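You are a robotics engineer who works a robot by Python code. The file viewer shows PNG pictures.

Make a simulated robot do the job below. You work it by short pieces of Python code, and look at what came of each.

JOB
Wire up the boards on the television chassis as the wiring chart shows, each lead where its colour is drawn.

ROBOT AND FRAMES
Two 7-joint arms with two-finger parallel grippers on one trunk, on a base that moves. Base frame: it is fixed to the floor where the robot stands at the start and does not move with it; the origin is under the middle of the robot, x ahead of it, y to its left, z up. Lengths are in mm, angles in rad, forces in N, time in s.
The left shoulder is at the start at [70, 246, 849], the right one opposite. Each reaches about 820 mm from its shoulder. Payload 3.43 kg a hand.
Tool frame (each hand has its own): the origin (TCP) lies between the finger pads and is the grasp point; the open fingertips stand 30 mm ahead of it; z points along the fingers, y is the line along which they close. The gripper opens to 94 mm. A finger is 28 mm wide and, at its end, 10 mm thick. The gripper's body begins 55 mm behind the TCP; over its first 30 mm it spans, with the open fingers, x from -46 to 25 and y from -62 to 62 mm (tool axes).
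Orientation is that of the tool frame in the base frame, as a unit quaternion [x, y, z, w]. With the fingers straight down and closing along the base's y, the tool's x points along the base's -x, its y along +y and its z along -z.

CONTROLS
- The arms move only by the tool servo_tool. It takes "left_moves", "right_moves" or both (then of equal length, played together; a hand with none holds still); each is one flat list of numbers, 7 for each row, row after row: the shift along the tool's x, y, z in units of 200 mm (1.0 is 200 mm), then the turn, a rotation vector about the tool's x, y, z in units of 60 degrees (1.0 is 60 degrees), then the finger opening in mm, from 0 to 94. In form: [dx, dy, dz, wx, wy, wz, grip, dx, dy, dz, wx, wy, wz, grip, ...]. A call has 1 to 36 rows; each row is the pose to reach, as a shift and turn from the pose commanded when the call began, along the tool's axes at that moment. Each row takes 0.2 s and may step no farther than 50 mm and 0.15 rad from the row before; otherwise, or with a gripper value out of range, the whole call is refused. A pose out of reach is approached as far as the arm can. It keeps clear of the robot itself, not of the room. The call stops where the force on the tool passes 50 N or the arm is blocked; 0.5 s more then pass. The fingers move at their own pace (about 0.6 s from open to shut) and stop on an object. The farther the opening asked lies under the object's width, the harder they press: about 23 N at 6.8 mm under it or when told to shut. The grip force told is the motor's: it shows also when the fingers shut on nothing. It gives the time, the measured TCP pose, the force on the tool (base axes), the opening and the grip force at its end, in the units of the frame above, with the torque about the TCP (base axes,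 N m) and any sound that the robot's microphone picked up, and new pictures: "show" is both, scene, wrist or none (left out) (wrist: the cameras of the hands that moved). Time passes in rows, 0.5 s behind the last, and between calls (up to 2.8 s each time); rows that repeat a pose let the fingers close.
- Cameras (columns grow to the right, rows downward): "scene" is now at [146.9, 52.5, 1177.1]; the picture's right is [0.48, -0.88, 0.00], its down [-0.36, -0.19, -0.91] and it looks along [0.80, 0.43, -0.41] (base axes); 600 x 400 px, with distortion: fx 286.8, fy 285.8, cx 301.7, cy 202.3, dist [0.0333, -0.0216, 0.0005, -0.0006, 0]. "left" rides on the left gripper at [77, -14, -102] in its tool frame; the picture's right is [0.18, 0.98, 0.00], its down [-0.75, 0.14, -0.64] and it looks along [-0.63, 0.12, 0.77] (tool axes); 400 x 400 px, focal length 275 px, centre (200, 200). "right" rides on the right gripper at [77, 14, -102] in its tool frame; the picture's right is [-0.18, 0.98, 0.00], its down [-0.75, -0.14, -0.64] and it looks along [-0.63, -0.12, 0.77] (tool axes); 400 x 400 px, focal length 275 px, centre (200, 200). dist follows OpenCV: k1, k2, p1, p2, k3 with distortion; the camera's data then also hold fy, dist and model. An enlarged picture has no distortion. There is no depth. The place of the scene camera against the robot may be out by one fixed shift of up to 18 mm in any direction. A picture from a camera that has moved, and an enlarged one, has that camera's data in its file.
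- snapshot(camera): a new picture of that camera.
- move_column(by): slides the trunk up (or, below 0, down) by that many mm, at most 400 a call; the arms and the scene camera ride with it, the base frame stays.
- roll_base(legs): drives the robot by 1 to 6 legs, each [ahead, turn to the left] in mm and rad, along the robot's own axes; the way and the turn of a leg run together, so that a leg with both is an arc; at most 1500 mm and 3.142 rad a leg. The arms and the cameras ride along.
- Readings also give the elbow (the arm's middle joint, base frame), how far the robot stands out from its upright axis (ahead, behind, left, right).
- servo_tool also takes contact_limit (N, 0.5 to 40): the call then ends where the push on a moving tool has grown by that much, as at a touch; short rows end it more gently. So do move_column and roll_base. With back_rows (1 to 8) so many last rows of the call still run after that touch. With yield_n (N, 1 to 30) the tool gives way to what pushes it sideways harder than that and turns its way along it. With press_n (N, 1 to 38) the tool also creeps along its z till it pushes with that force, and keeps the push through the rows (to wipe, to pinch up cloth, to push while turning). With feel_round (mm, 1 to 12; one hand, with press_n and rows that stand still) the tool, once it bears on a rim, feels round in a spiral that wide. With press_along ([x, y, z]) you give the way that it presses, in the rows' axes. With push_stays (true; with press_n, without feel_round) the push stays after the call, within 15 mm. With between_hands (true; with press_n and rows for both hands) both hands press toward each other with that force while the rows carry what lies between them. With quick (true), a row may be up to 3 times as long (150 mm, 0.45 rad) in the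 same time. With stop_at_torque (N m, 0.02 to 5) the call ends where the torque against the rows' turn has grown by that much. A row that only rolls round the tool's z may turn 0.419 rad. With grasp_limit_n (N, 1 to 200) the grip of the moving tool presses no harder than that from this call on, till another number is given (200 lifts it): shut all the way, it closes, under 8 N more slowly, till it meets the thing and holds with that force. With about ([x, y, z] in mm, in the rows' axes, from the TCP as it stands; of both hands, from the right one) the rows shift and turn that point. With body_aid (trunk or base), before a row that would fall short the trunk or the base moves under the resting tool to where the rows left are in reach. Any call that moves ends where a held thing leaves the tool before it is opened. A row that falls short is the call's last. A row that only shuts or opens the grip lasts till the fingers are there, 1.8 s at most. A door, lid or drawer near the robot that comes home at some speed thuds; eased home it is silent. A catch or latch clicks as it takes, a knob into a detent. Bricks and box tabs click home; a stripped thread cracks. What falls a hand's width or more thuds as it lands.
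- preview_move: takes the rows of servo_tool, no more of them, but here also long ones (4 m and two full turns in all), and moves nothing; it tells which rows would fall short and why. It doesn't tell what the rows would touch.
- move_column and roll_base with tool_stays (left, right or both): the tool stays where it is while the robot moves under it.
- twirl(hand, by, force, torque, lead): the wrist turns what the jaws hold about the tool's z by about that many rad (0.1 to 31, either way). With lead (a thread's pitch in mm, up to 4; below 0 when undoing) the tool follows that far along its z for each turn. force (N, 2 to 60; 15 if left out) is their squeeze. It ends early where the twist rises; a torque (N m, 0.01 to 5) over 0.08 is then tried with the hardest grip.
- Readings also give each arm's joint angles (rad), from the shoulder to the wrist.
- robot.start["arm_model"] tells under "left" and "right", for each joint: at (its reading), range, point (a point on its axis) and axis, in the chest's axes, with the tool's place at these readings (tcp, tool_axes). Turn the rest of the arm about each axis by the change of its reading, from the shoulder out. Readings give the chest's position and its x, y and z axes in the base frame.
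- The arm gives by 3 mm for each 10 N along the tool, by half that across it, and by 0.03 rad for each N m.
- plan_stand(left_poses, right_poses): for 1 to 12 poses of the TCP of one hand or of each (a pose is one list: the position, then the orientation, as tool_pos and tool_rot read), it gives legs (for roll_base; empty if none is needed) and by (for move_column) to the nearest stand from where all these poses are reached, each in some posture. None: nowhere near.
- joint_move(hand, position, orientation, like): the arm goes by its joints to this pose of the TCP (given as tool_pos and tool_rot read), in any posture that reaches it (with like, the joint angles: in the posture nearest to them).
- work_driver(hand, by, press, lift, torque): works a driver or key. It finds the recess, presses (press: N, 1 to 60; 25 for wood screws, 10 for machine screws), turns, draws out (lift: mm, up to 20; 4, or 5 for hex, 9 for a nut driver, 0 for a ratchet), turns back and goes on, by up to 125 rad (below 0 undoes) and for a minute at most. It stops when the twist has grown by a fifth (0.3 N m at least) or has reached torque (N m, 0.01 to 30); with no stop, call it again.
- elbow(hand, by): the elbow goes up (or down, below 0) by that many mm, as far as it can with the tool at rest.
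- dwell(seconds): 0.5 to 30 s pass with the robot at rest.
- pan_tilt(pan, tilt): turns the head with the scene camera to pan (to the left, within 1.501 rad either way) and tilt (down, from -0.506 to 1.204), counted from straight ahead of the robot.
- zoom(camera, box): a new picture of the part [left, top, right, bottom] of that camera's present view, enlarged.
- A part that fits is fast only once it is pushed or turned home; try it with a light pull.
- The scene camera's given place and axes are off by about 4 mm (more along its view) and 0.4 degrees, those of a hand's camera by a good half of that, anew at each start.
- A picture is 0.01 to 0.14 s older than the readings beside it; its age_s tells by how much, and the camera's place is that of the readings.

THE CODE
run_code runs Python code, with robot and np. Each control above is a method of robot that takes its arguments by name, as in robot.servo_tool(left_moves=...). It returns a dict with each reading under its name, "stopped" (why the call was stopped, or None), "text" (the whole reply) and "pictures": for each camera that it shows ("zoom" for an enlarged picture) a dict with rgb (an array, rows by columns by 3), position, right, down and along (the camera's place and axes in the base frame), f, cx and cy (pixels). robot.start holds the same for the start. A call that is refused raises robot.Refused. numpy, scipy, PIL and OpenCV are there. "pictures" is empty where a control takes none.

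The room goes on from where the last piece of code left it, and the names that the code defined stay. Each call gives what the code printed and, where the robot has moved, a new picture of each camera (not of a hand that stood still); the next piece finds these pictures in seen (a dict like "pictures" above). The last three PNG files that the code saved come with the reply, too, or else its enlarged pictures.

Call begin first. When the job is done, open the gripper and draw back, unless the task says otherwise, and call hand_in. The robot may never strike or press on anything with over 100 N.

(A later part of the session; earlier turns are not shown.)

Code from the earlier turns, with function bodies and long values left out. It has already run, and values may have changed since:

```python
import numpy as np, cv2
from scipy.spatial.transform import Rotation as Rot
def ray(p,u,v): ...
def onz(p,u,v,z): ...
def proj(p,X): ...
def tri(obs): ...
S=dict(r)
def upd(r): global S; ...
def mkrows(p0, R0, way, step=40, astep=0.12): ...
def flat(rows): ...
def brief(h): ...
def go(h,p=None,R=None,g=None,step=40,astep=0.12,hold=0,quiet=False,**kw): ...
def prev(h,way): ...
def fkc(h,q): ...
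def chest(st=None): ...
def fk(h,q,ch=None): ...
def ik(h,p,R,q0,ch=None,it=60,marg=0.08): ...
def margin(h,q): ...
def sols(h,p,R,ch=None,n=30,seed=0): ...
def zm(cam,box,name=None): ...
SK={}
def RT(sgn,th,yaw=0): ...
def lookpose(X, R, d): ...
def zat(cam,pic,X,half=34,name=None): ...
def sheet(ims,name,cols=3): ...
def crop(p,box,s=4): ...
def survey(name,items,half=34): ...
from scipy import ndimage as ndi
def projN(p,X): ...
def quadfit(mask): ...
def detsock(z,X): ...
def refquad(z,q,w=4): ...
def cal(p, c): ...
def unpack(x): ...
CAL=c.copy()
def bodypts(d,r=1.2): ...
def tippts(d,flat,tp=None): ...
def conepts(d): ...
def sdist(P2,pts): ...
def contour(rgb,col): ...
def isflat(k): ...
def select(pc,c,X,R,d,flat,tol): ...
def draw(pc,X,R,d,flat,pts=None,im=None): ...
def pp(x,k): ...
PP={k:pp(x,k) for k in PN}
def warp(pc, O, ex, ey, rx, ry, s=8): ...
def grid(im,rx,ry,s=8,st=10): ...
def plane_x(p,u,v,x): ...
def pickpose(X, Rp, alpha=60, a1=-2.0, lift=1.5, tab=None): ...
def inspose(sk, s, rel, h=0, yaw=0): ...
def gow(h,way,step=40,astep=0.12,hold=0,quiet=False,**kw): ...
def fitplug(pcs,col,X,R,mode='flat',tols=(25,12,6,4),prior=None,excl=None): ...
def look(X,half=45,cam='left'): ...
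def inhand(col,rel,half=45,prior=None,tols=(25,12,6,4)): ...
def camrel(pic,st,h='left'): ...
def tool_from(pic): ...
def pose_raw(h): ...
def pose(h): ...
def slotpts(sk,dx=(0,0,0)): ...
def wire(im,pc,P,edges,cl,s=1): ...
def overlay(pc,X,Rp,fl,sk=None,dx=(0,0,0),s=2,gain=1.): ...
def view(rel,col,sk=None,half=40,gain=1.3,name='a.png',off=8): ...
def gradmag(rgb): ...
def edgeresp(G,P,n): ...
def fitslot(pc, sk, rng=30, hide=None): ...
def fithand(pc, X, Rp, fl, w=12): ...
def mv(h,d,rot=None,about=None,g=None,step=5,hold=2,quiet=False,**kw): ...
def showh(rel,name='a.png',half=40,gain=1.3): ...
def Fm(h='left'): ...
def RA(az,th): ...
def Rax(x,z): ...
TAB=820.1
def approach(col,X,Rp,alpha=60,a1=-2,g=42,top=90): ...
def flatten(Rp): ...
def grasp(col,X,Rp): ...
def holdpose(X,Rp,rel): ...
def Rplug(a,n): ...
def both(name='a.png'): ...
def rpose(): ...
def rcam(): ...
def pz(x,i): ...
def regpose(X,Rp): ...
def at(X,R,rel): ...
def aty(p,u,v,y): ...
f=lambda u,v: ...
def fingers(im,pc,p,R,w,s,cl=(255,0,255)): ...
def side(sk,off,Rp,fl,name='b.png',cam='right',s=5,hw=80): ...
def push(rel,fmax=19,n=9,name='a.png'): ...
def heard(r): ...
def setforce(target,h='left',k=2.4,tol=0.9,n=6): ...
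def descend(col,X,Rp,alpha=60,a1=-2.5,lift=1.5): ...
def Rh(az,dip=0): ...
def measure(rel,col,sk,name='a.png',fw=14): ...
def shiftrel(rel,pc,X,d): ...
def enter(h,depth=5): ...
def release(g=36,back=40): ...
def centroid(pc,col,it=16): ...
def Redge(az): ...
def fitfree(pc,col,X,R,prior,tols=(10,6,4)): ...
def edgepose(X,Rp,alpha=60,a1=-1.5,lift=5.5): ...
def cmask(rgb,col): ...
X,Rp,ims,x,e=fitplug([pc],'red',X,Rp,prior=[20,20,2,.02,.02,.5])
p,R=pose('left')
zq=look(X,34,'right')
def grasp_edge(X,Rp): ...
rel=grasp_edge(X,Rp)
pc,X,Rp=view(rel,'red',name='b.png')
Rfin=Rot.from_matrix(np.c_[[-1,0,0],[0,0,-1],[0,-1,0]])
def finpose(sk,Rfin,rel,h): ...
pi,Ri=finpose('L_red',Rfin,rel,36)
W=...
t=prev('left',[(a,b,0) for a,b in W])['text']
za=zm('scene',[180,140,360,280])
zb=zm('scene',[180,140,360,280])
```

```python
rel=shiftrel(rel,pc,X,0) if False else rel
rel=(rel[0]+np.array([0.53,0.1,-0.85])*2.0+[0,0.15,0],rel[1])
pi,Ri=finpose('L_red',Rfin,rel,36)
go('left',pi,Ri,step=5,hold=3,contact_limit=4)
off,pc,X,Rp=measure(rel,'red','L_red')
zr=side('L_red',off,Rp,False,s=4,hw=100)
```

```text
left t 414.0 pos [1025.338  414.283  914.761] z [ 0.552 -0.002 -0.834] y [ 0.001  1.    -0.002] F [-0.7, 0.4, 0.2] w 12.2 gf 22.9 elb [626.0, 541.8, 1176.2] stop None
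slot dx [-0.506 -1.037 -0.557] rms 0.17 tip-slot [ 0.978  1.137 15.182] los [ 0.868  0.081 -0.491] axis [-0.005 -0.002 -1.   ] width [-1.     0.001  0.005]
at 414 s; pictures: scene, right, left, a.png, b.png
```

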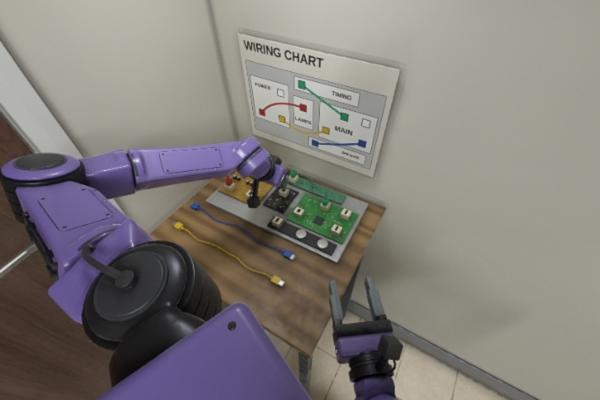

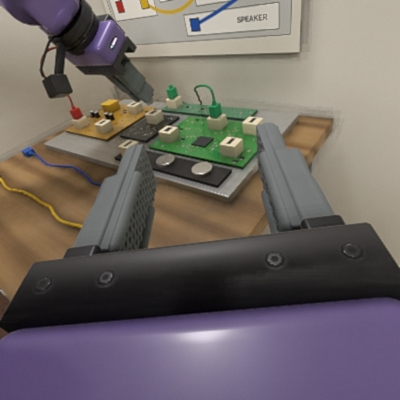

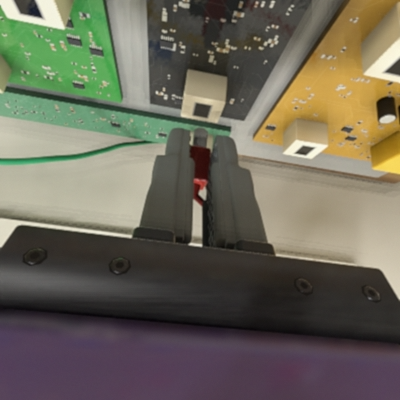

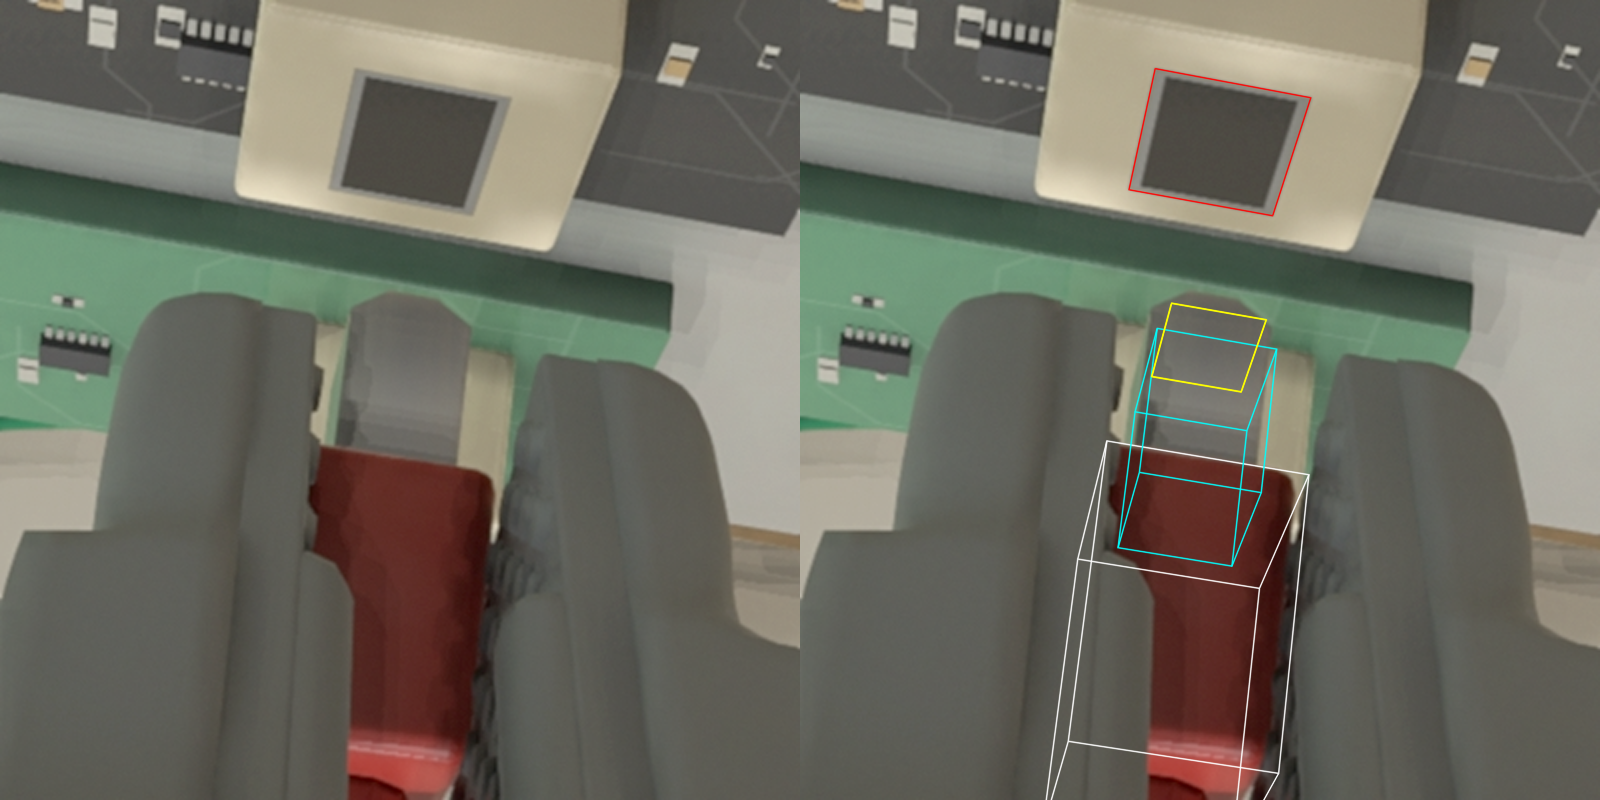

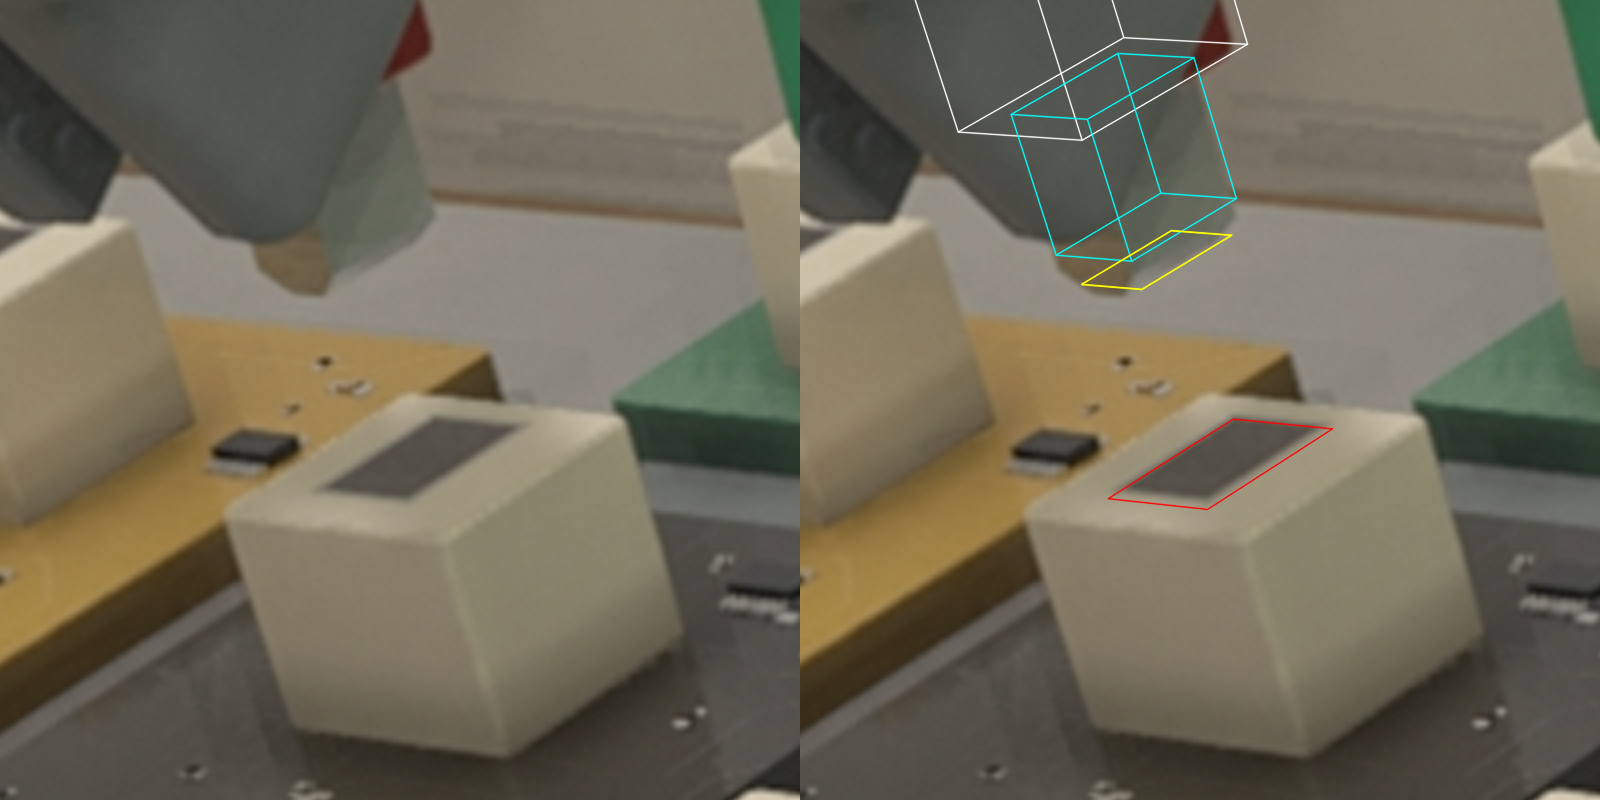

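```python
R=pose('left')[1];rel=(rel[0]+R.inv().apply([-0.8,-0.4,-0.8]),rel[1])
mv('left',[-0.2,-0.75,-9.8],step=3,contact_limit=3)
off,pc,X,Rp=measure(rel,'red','L_red')
zr=side('L_red',np.array([0,0,4.5]),Rp,False,s=4,hw=100)
```

```text
left t 415.4 pos [1026.016  413.554  903.739] z [ 0.55  -0.001 -0.835] y [ 0.001  1.    -0.001] F [0.4, 0.1, 0.6] w 12.2 gf 22.7 elb [628.3, 537.7, 1178.4] stop None
    left_mean force: [-0.08, -0.05, -0.12]
    right_mean force: [-0.03, 0.08, -0.32]
slot dx [-0.268 -0.586 -0.975] rms 0.35 tip-slot [ 0.501 -0.405  3.721] los [ 0.863  0.08  -0.499] axis [-0.007 -0.001 -1.   ] width [-1.     0.001  0.007]
at 415 s; pictures: scene, left, a.png, b.png
```

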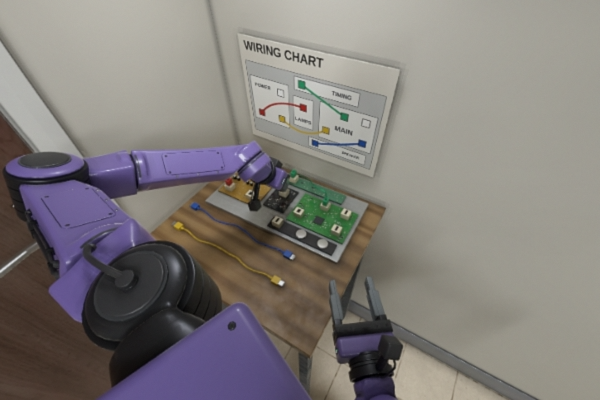

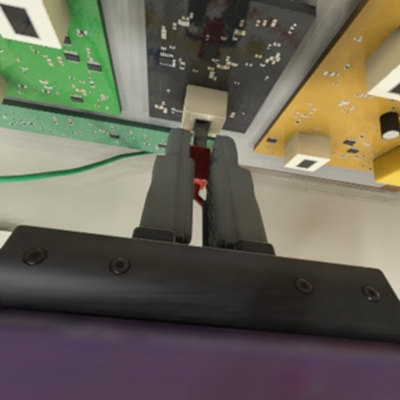

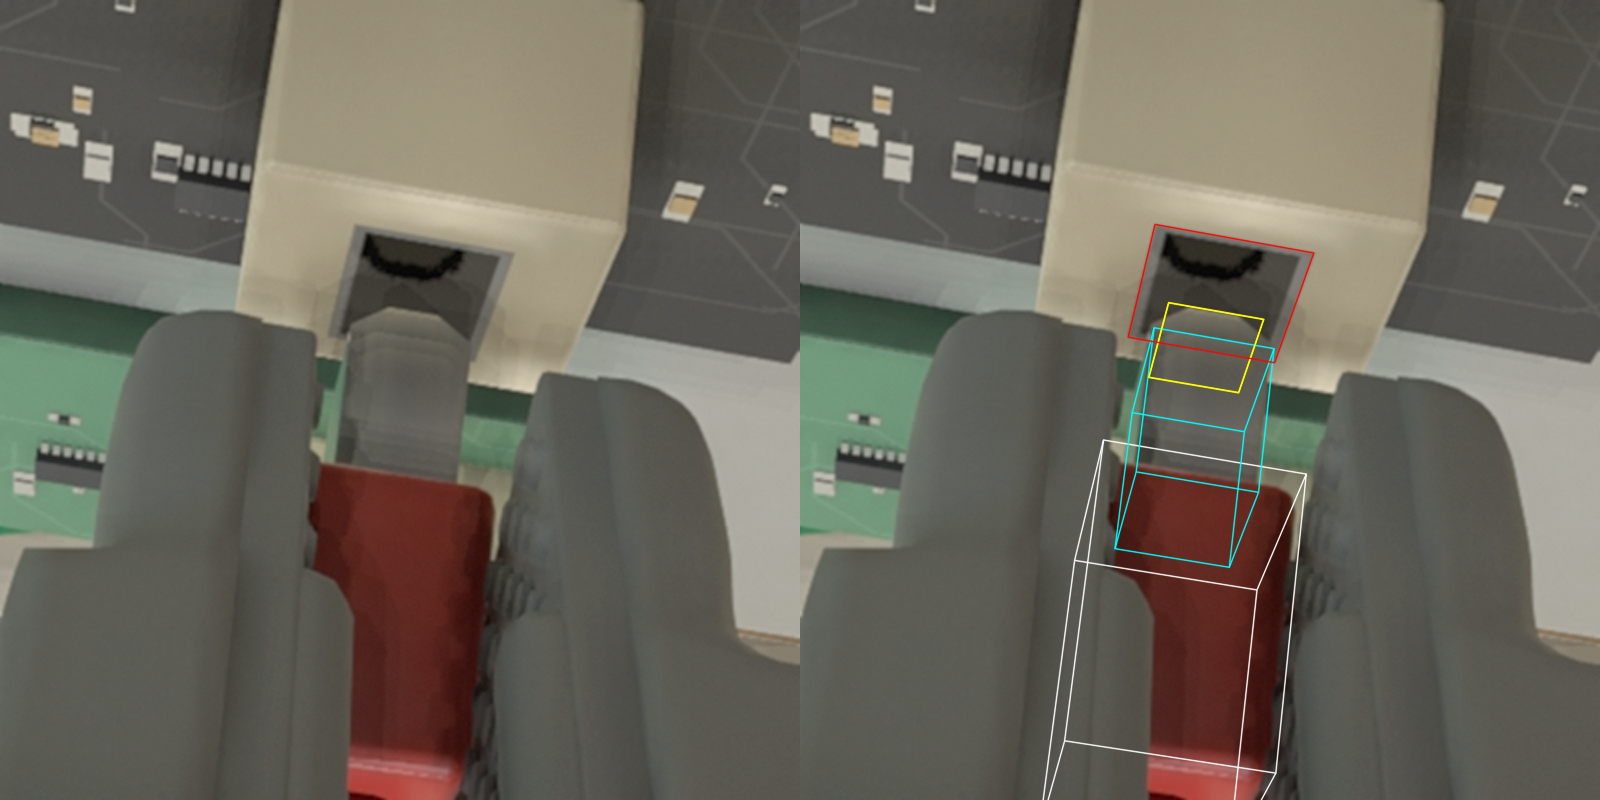

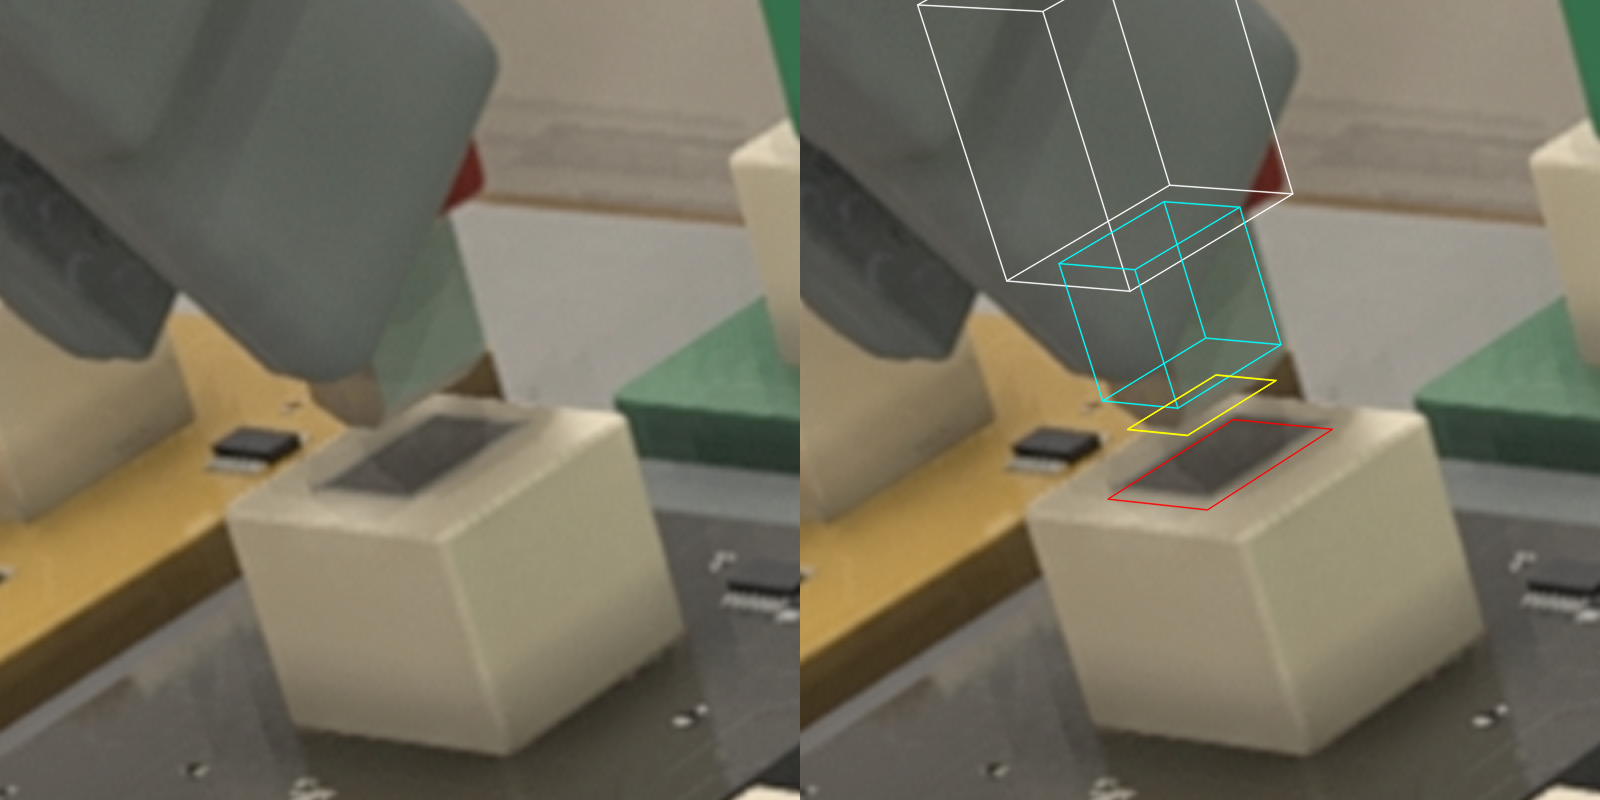

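```python
mv('left',[0,0.55,-1.0])
d=enter(3.5,5.5)
if d>2: push(rel,n=10)
else: showh(rel)
zr=side('L_red',np.array([0,0,-13.]),Rp,False,s=4,hw=100)
```

```text
left t 416.1 pos [1025.923  413.784  903.468] z [ 0.55  -0.001 -0.835] y [ 0.001  1.    -0.001] F [0.4, 0.2, 0.3] w 12.2 gf 22.6 elb [628.3, 537.7, 1178.4] stop None
    left_mean force: [0.49, 0.56, -0.45]
    right_mean force: [0.1, -0.44, -0.01]
left t 419.3 pos [1023.859  414.689  894.972] z [ 0.555  0.    -0.832] y [0. 1. 0.] F [0.4, -0.4, 3.3] w 12.2 gf 22.6 elb [634.0, 537.5, 1176.1] stop None
    left_mean force: [0.18, 0.13, 2.94]
    right_mean force: [0.27, 0.24, -0.23]
went 8.5 of 9.0 []
[1025.054  414.607  892.366] [ 0.41 -0.25  2.99] [0.0, -0.09, -0.03] 12.2 None []
[1023.797  415.104  891.709] [-0.22 -0.04  5.34] [0.04, -0.09, 0.02] 12.2 None []
[1024.846  414.974  890.606] [-0.36  0.59  7.09] [0.02, -0.15, 0.01] 12.2 None []
[1025.209  414.409  888.228] [ 0.61  0.09 10.04] [0.04, -0.23, 0.04] 12.2 None []
[1025.291  414.526  886.924] [0.44 0.89 8.41] [0.05, -0.19, 0.0] 12.2 None ['heard: snap']
[1024.298  414.197  885.584] [1.53 1.68 9.72] [0.08, -0.3, 0.06] 12.2 None []
[1023.558  414.827  886.214] [-0.3   1.94 13.7 ] [0.05, -0.35, 0.04] 12.2 None []
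[1022.916  414.749  886.098] [-0.02  2.81 18.98] [0.08, -0.33, 0.08] 12.2 None []
[1023.747  413.263  884.569] [-0.19  3.58 22.53] [0.1, -0.38, 0.06] 12.2 None []
at 434 s; pictures: scene, right, left, a.png, b.png
```

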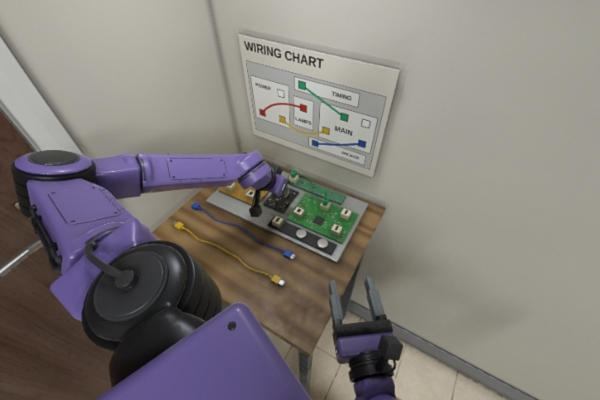

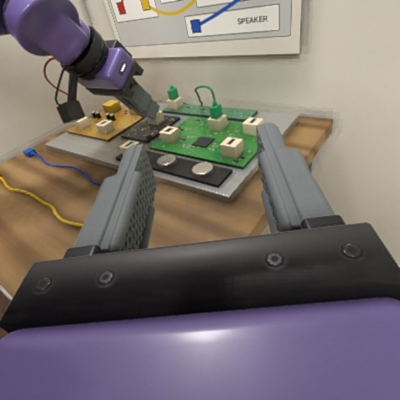

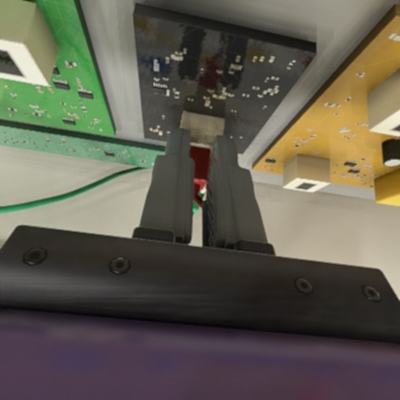

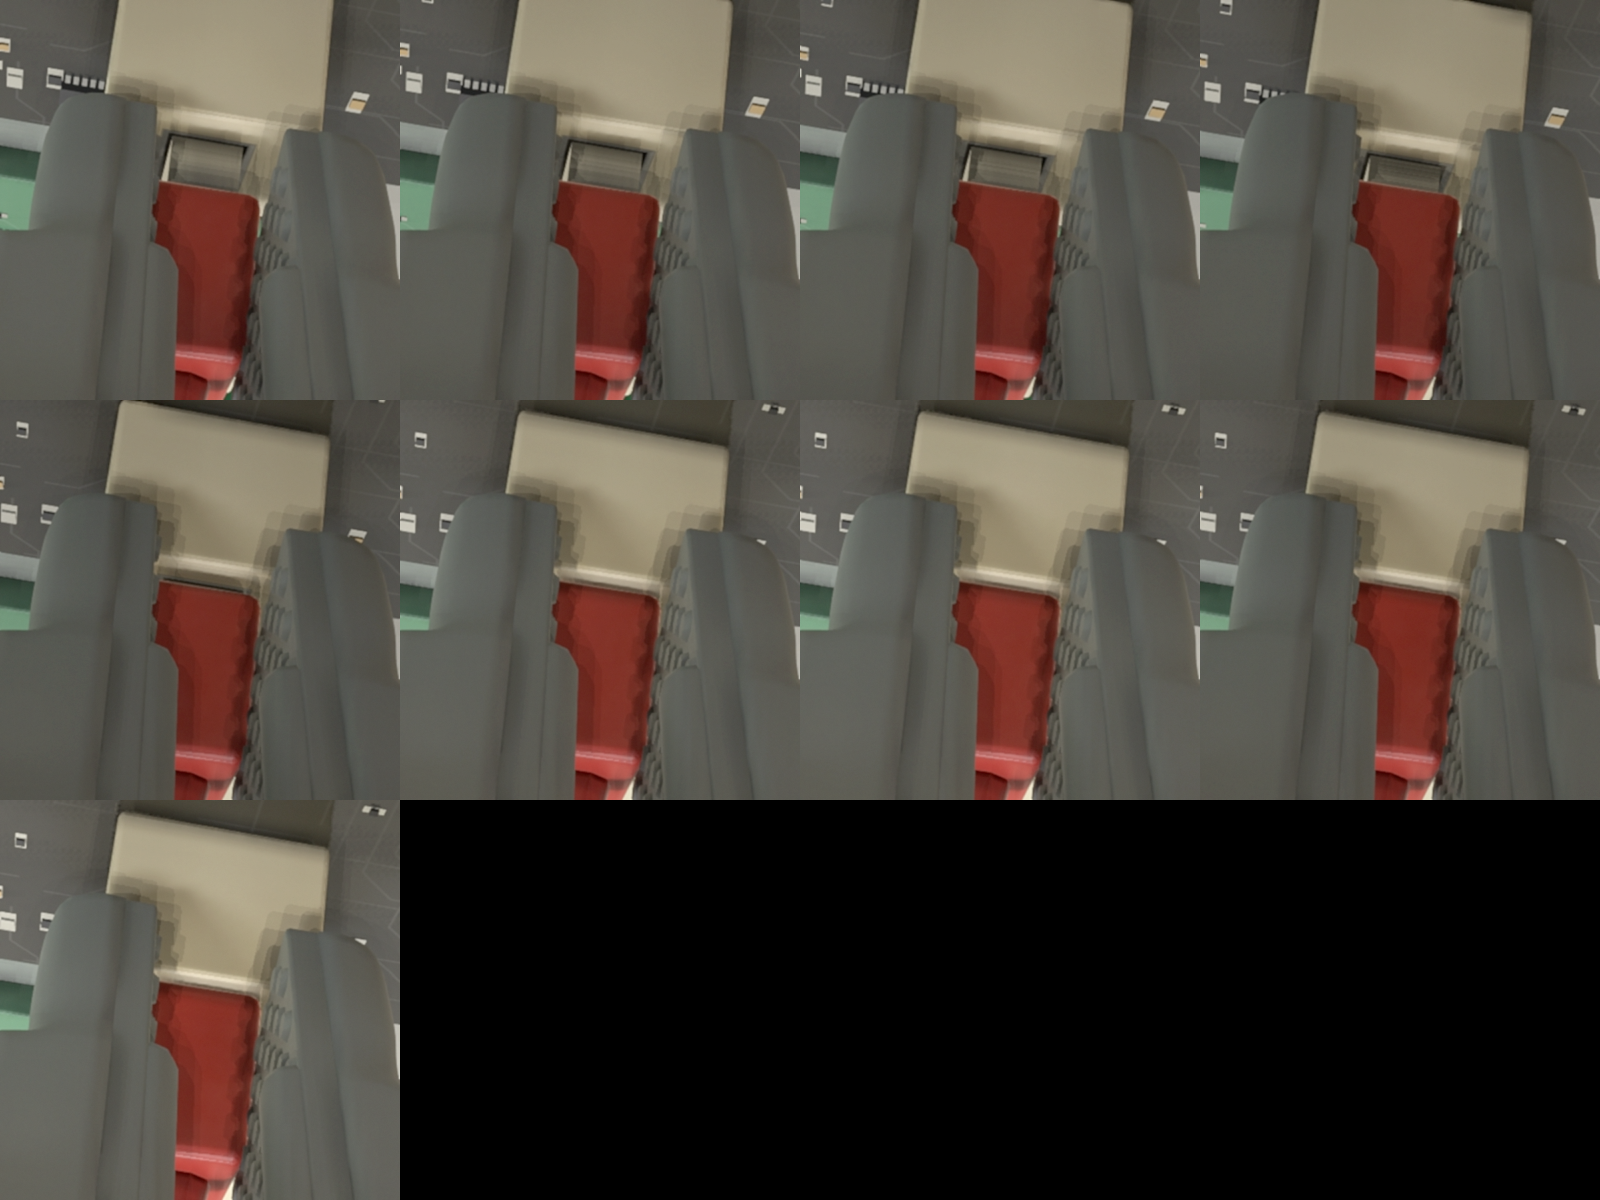

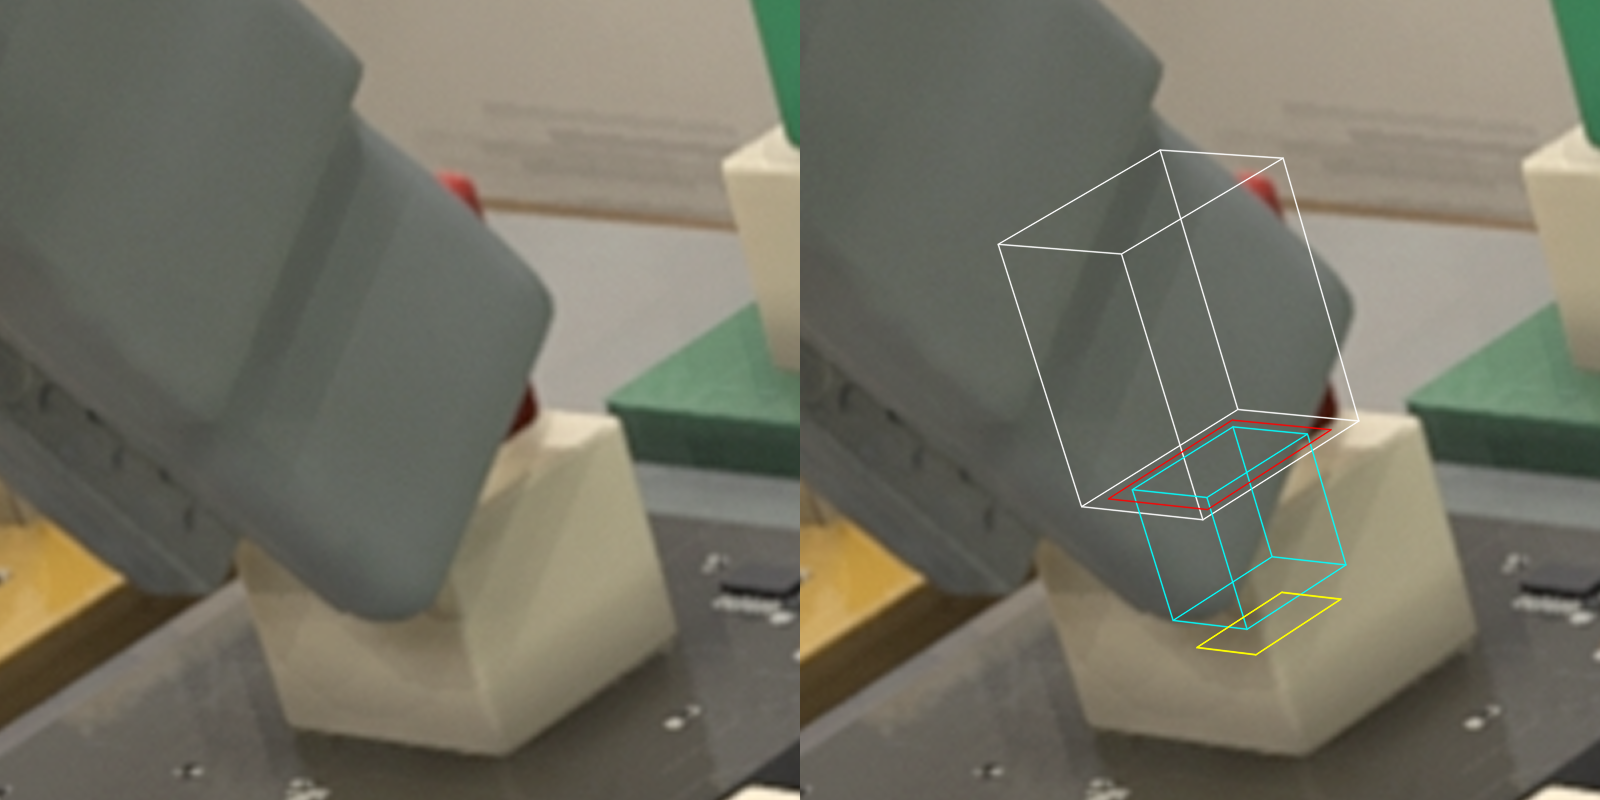

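```python
release(g=30,back=40)
zr=side('L_red',np.array([0,0,-13.]),Rp,False,'b.png',s=4,hw=100)
mv('left',[-70,-30,60],step=12,contact_limit=5)
go('left',[900,350,1030],RA(215,-5),g=34,step=20,astep=0.08)
gow('left',[([880,330,1040],RA(270,5))]);print(S['left_joint angles'])
sheet([zm('scene',[180,140,360,280]),look([1010,480,900],70,'right')],'a.png')
```

```text
F [-0.05  1.78 14.81] []
  F [ 0.11 -0.08  4.71] []
  F [ 0.36 -0.62  2.39] []
  F [-0.11 -0.58  0.82] []
  F [-0.69 -1.15 -2.52] []
pull [-0.69 -1.15 -2.52]
  F [-0.92 -0.23 -0.19] []
  F [-0.24 -0.13  1.99] []
left t 447.1 pos [1002.145  413.824  923.245] z [ 0.554 -0.003 -0.832] y [ 0.001  1.    -0.003] F [-0.3, -0.9, -0.4] w 30.1 gf 0.1 elb [601.7, 541.1, 1177.1] stop None
left t 451.6 pos [932.43  383.896 982.727] z [ 0.554 -0.002 -0.832] y [ 0.001  1.    -0.002] F [0.0, 0.1, 0.2] w 30.1 gf 0.0 elb [532.6, 539.0, 1181.5] stop None
    left_mean force: [-0.47, -0.15, 0.67]
    right_mean force: [0.32, -0.07, 0.33]
left t 454.4 pos [ 900.154  351.355 1031.913] z [ 0.069  0.048 -0.996] y [-0.575  0.818 -0.001] F [0.5, -0.1, 0.0] w 34.3 gf 0.0 elb [618.2, 539.0, 1198.2] stop None
left t 456.7 pos [ 879.369  329.124 1038.3  ] z [-0.004 -0.085 -0.996] y [-1.     0.003  0.004] F [-0.1, 0.2, 0.0] w 34.3 gf 0.1 elb [611.2, 540.7, 1181.7] stop None
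[1.773, 1.957, 1.506, 2.276, 0.976, 2.042, -1.534]
at 457 s; pictures: scene, right, left, b.png, a.png
```

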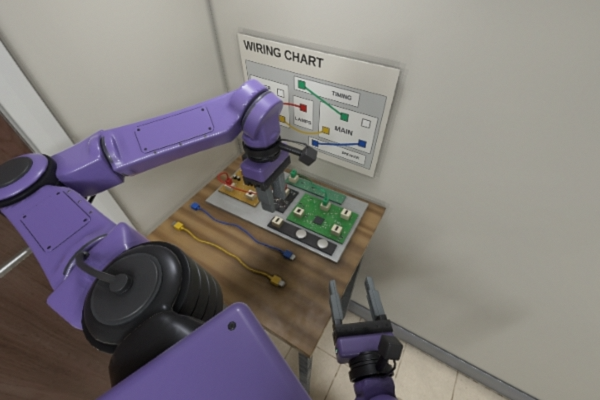

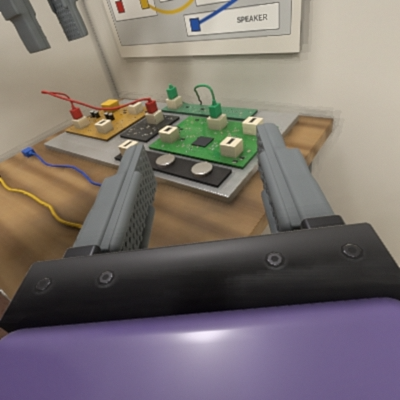

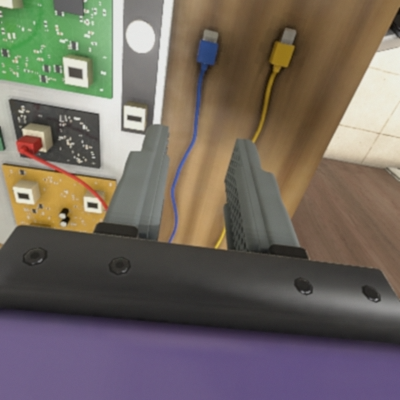

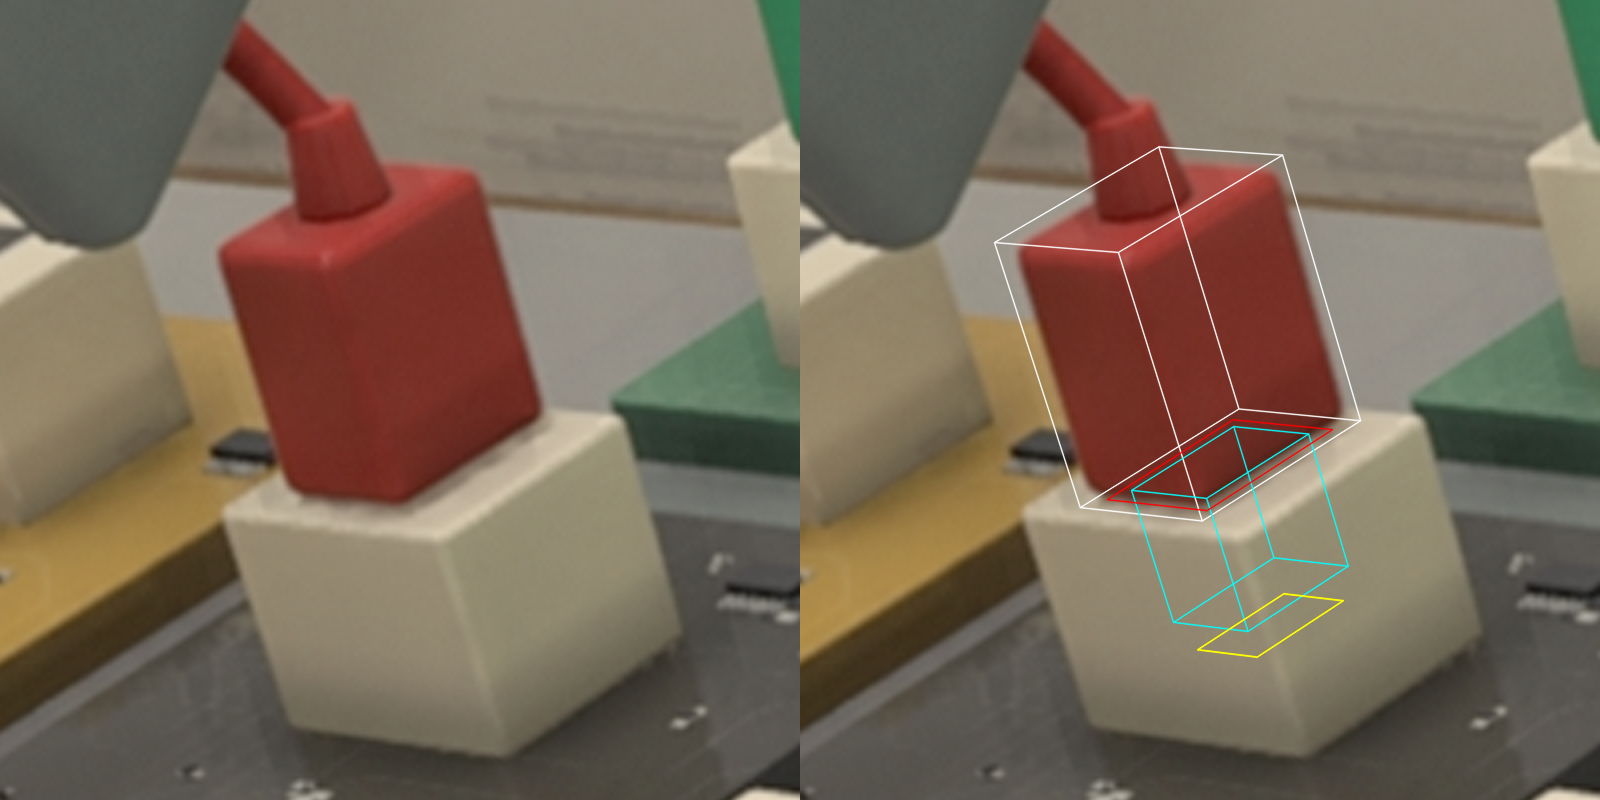

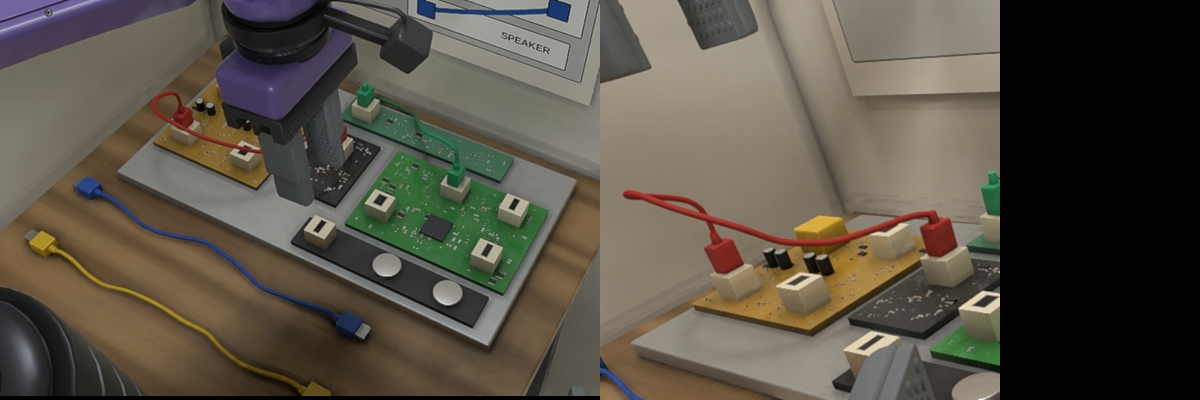

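```python
go('left',[960,500,1060],RA(270,15),g=60,step=25,hold=2)
tv=cal(robot.snapshot(camera='left')['pictures']['left'],CAL)
tz=look([985,500,890],85);rz=look([990,490,890],70,'right')
sheet([crop(tz,[0,0,400,400],2),crop(rz,[0,0,400,400],2)],'a.png')
```

```text
left t 458.9 pos [ 961.233  501.475 1061.092] z [ 0.005 -0.261 -0.965] y [-1.     0.001 -0.005] F [0.2, 0.6, -0.5] w 60.1 gf 0.0 elb [628.0, 537.0, 1188.9] stop None
at 459 s; pictures: scene, right, left, a.png
```

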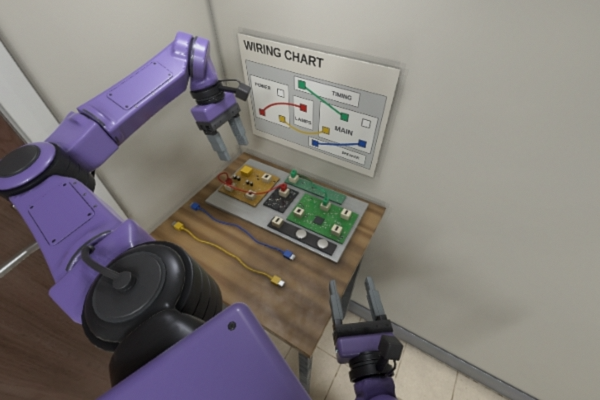

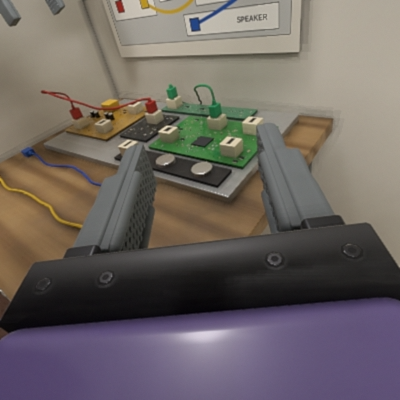

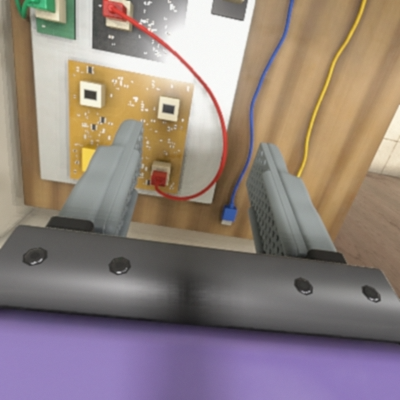

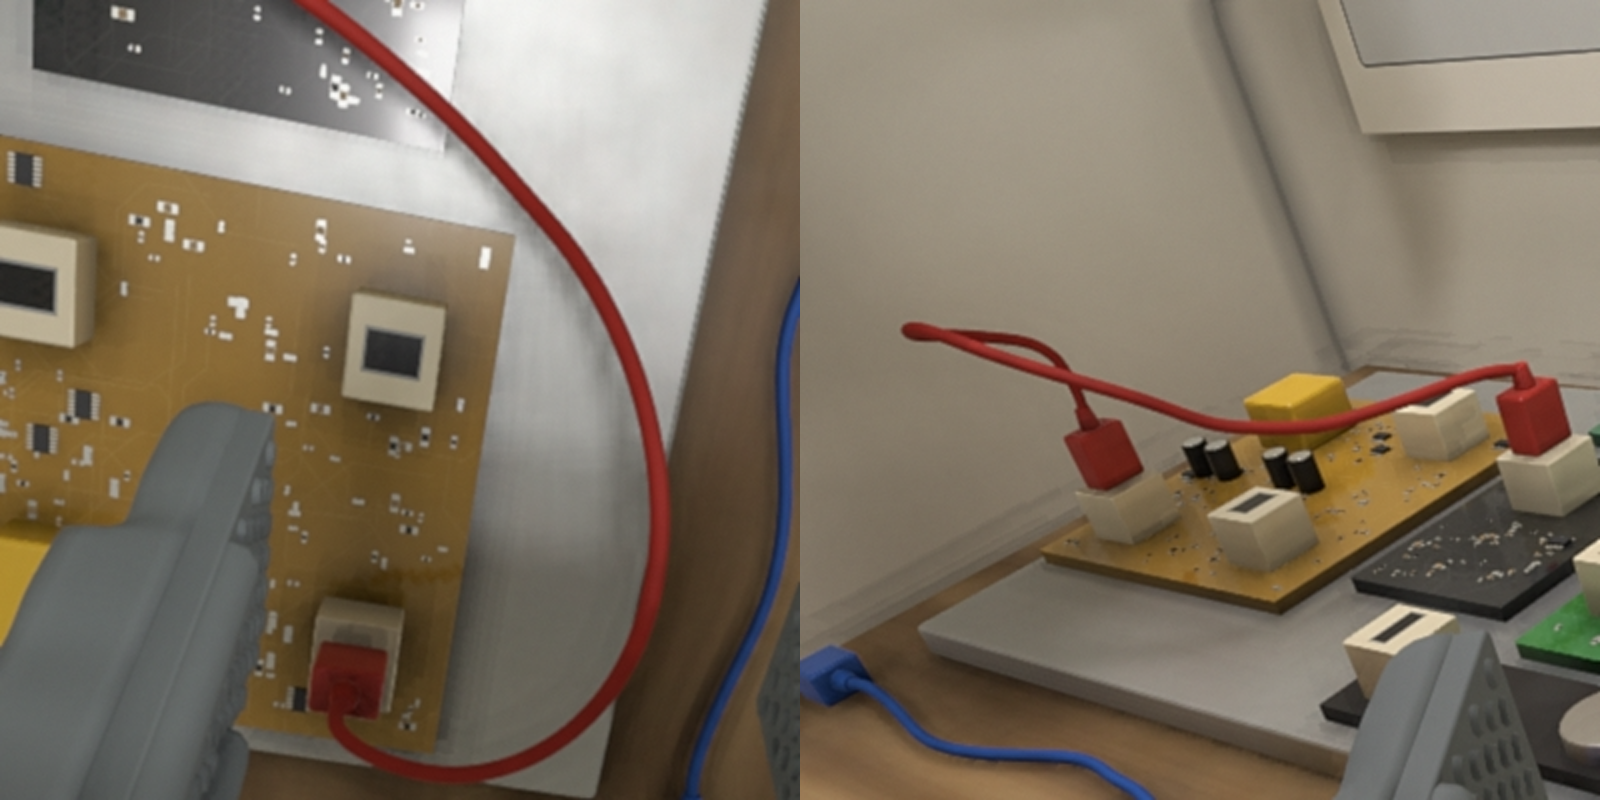

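```python
rz2=dict(rz);e=projN(rz,SK['P_yel'])[0]-np.array([(1256-800)/2,501/2]);rz2['cx']-=e[0];rz2['cy']-=e[1];print(e)
m=cmask(rz['rgb'],'red');dt=ndi.distance_transform_edt(~m)-ndi.distance_transform_edt(m)
for u,v in [(320,10),(430,100),(520,195),(600,300),(645,400),(660,500),(645,640),(560,745),(450,775)]:
    o,d=ray(tz,u/2,v/2);zs=np.arange(865,950,.5);P=o+d*((zs-o[2])/d[2])[:,None];uv=projN(rz2,P)
    s=ndi.map_coordinates(dt,[uv[:,1]-.5,uv[:,0]-.5],order=1,mode='nearest');print(P[s.argmin()].round(),s.min().round(1))
```

```text
[-14.243  -3.559]
[1010.  430.  887.] -2.3
[986. 441. 888.] -3.9
[966. 455. 896.] -3.0
[948. 471. 912.] -2.8
[936. 487. 923.] -2.6
[931. 503. 932.] -5.0
[928. 531. 936.] -2.7
[940. 558. 930.] -2.8
[962. 575. 918.] -4.5
at 459 s; pictures: none, as the robot has not moved
```

```python
p,R=pickpose(*PP['yelL'],tab=TAB)
way=[([900,480,1060],RA(0,20),34),([850,540,1000],RA(60,40),34),(p+[0,0,90],R,34),(p,R,34),([825,597,1110],RA(88,55),0)]
print(prev('left',way)['text'])
gow('left',[way[0][:2]],astep=0.1);print(S['left_joint angles'])
gow('left',[way[1][:2]],astep=0.1);print(S['left_joint angles'])
X,Rp,im=approach('yel',*PP['yelL'],60,-2.5,g=36)
sheet([im,zm('scene',[120,160,300,290])],'a.png')
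```

```text
every row is in reach
left t 462.7 pos [ 898.573  479.076 1059.721] z [ 0.341  0.005 -0.94 ] y [ 0.003 -1.    -0.004] F [-0.4, -0.1, -0.1] w 60.1 gf 0.0 elb [526.1, 526.2, 1120.8] stop None
[2.03, 2.311, 1.47, 2.175, 0.721, 1.96, -0.408]
left t 465.4 pos [ 849.249  540.814 1000.512] z [ 0.326  0.554 -0.766] y [ 0.864 -0.504  0.003] F [-0.8, -0.2, -0.3] w 60.1 gf 0.1 elb [465.2, 503.9, 1116.7] stop None
[1.909, 2.522, 1.236, 2.4, 0.035, 1.827, 0.752]
left t 467.5 pos [804.904 593.506 937.459] z [ 0.016  0.864 -0.503] y [ 1.    -0.022 -0.006] F [-0.3, 0.7, -0.3] w 35.9 gf 0.0 elb [511.9, 531.5, 1163.3] stop None
left t 470.6 pos [801.635 592.877 879.158] z [ 0.018  0.867 -0.498] y [ 1.    -0.019  0.003] F [1.2, 0.6, -0.2] w 35.9 gf 0.1 elb [532.5, 534.3, 1147.6] stop None
plug [804.017 614.795 827.652] a [ 0.011  1.    -0.018] n [0.036 0.017 0.999] rms 1.4 [1.768, 2.208, 0.726, 2.105, -0.517, 2.04, 1.546]
at 471 s; pictures: scene, right, left, a.png
```

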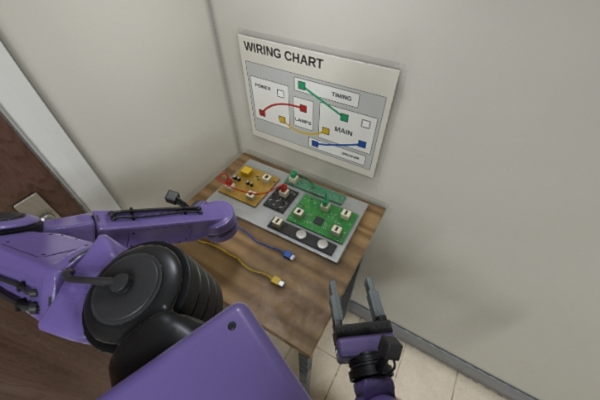

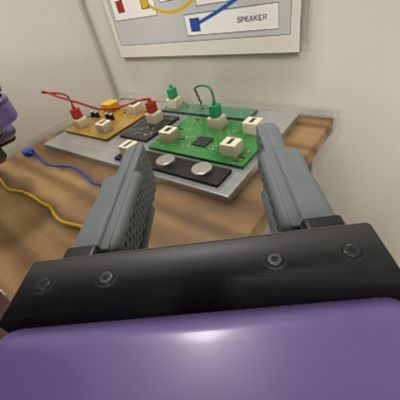

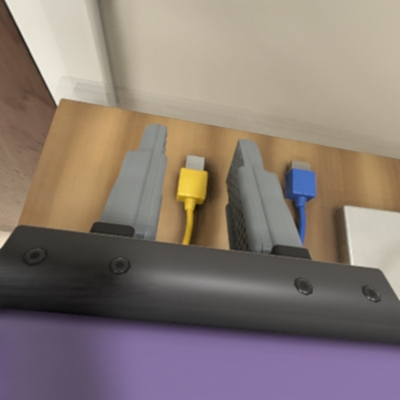

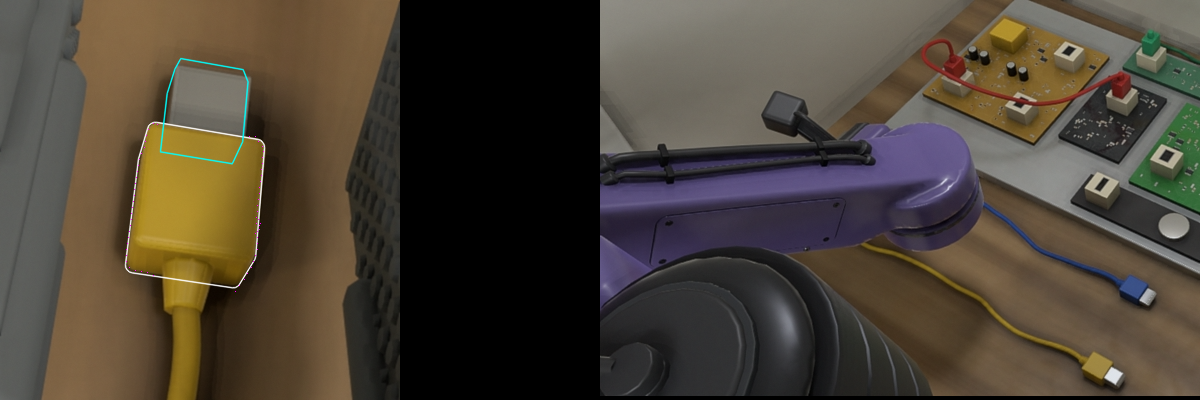

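```python
_cm=cmask
def cmask(rgb,col):
    im=cv2.GaussianBlur(rgb.astype(np.float32),(0,0),0.9)+4
    R_,G_,B_=im[...,0],im[...,1],im[...,2]
    if col=='yel': return ((G_-B_)/(G_+B_)>0.43)&(G_/R_>0.66)
    if col=='red': return ((R_-G_)/(R_+G_)>0.33)
    return _cm(rgb,col)
X,Rp,im=descend('yel',X,Rp)
if not S['stopped']:
    rel=grasp('yel',X,Rp)
    mv('left',[0,0,30],step=6)
    pc,X,Rp=view(rel,'yel')
sheet([im],'b.png')
```

```text
left t 472.4 pos [806.207 593.538 856.171] z [ 0.011  0.867 -0.498] y [ 1.    -0.012  0.003] F [-0.5, 0.3, 0.1] w 35.9 gf 0.1 elb [548.7, 533.6, 1139.3] stop None
left t 474.4 pos [803.805 595.118 847.937] z [ 0.013  0.866 -0.5  ] y [ 1.    -0.019 -0.007] F [-0.6, -0.4, -0.2] w 35.9 gf 0.1 elb [547.8, 536.4, 1137.0] stop None
plug [804.7   616.604 825.312] a [ 0.019  1.    -0.001] n [0.003 0.001 1.   ] rms 0.82 rel [-8.851  0.651 29.926] width axis in tool [ 0.004  1.    -0.002]
before closing [-8.749  0.637 29.725] [ 0.006  1.    -0.002] rms 0.92
left t 476.8 pos [803.488 595.166 848.213] z [ 0.013  0.866 -0.5  ] y [ 1.    -0.019 -0.007] F [0.5, 0.2, 0.5] w 17.2 gf 23.6 elb [547.5, 533.5, 1135.9] stop None
    left_mean force: [-0.08, 0.04, -0.01]
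    right_mean force: [0.04, -0.04, 0.07]
left t 478.2 pos [803.193 594.769 878.543] z [ 0.013  0.865 -0.502] y [ 1.    -0.019 -0.006] F [0.5, -0.6, -0.2] w 17.2 gf 22.6 elb [535.9, 532.9, 1147.8] stop None
    left_mean force: [-0.02, -0.24, 0.12]
    right_mean force: [-0.09, -0.38, 0.38]
plug [803.854 616.089 856.064] axis [ 0.019  1.    -0.002] width [ 1.    -0.019 -0.006] zoomf 1373.4 215.0 420.0
at 478 s; pictures: scene, left, a.png, b.png
```

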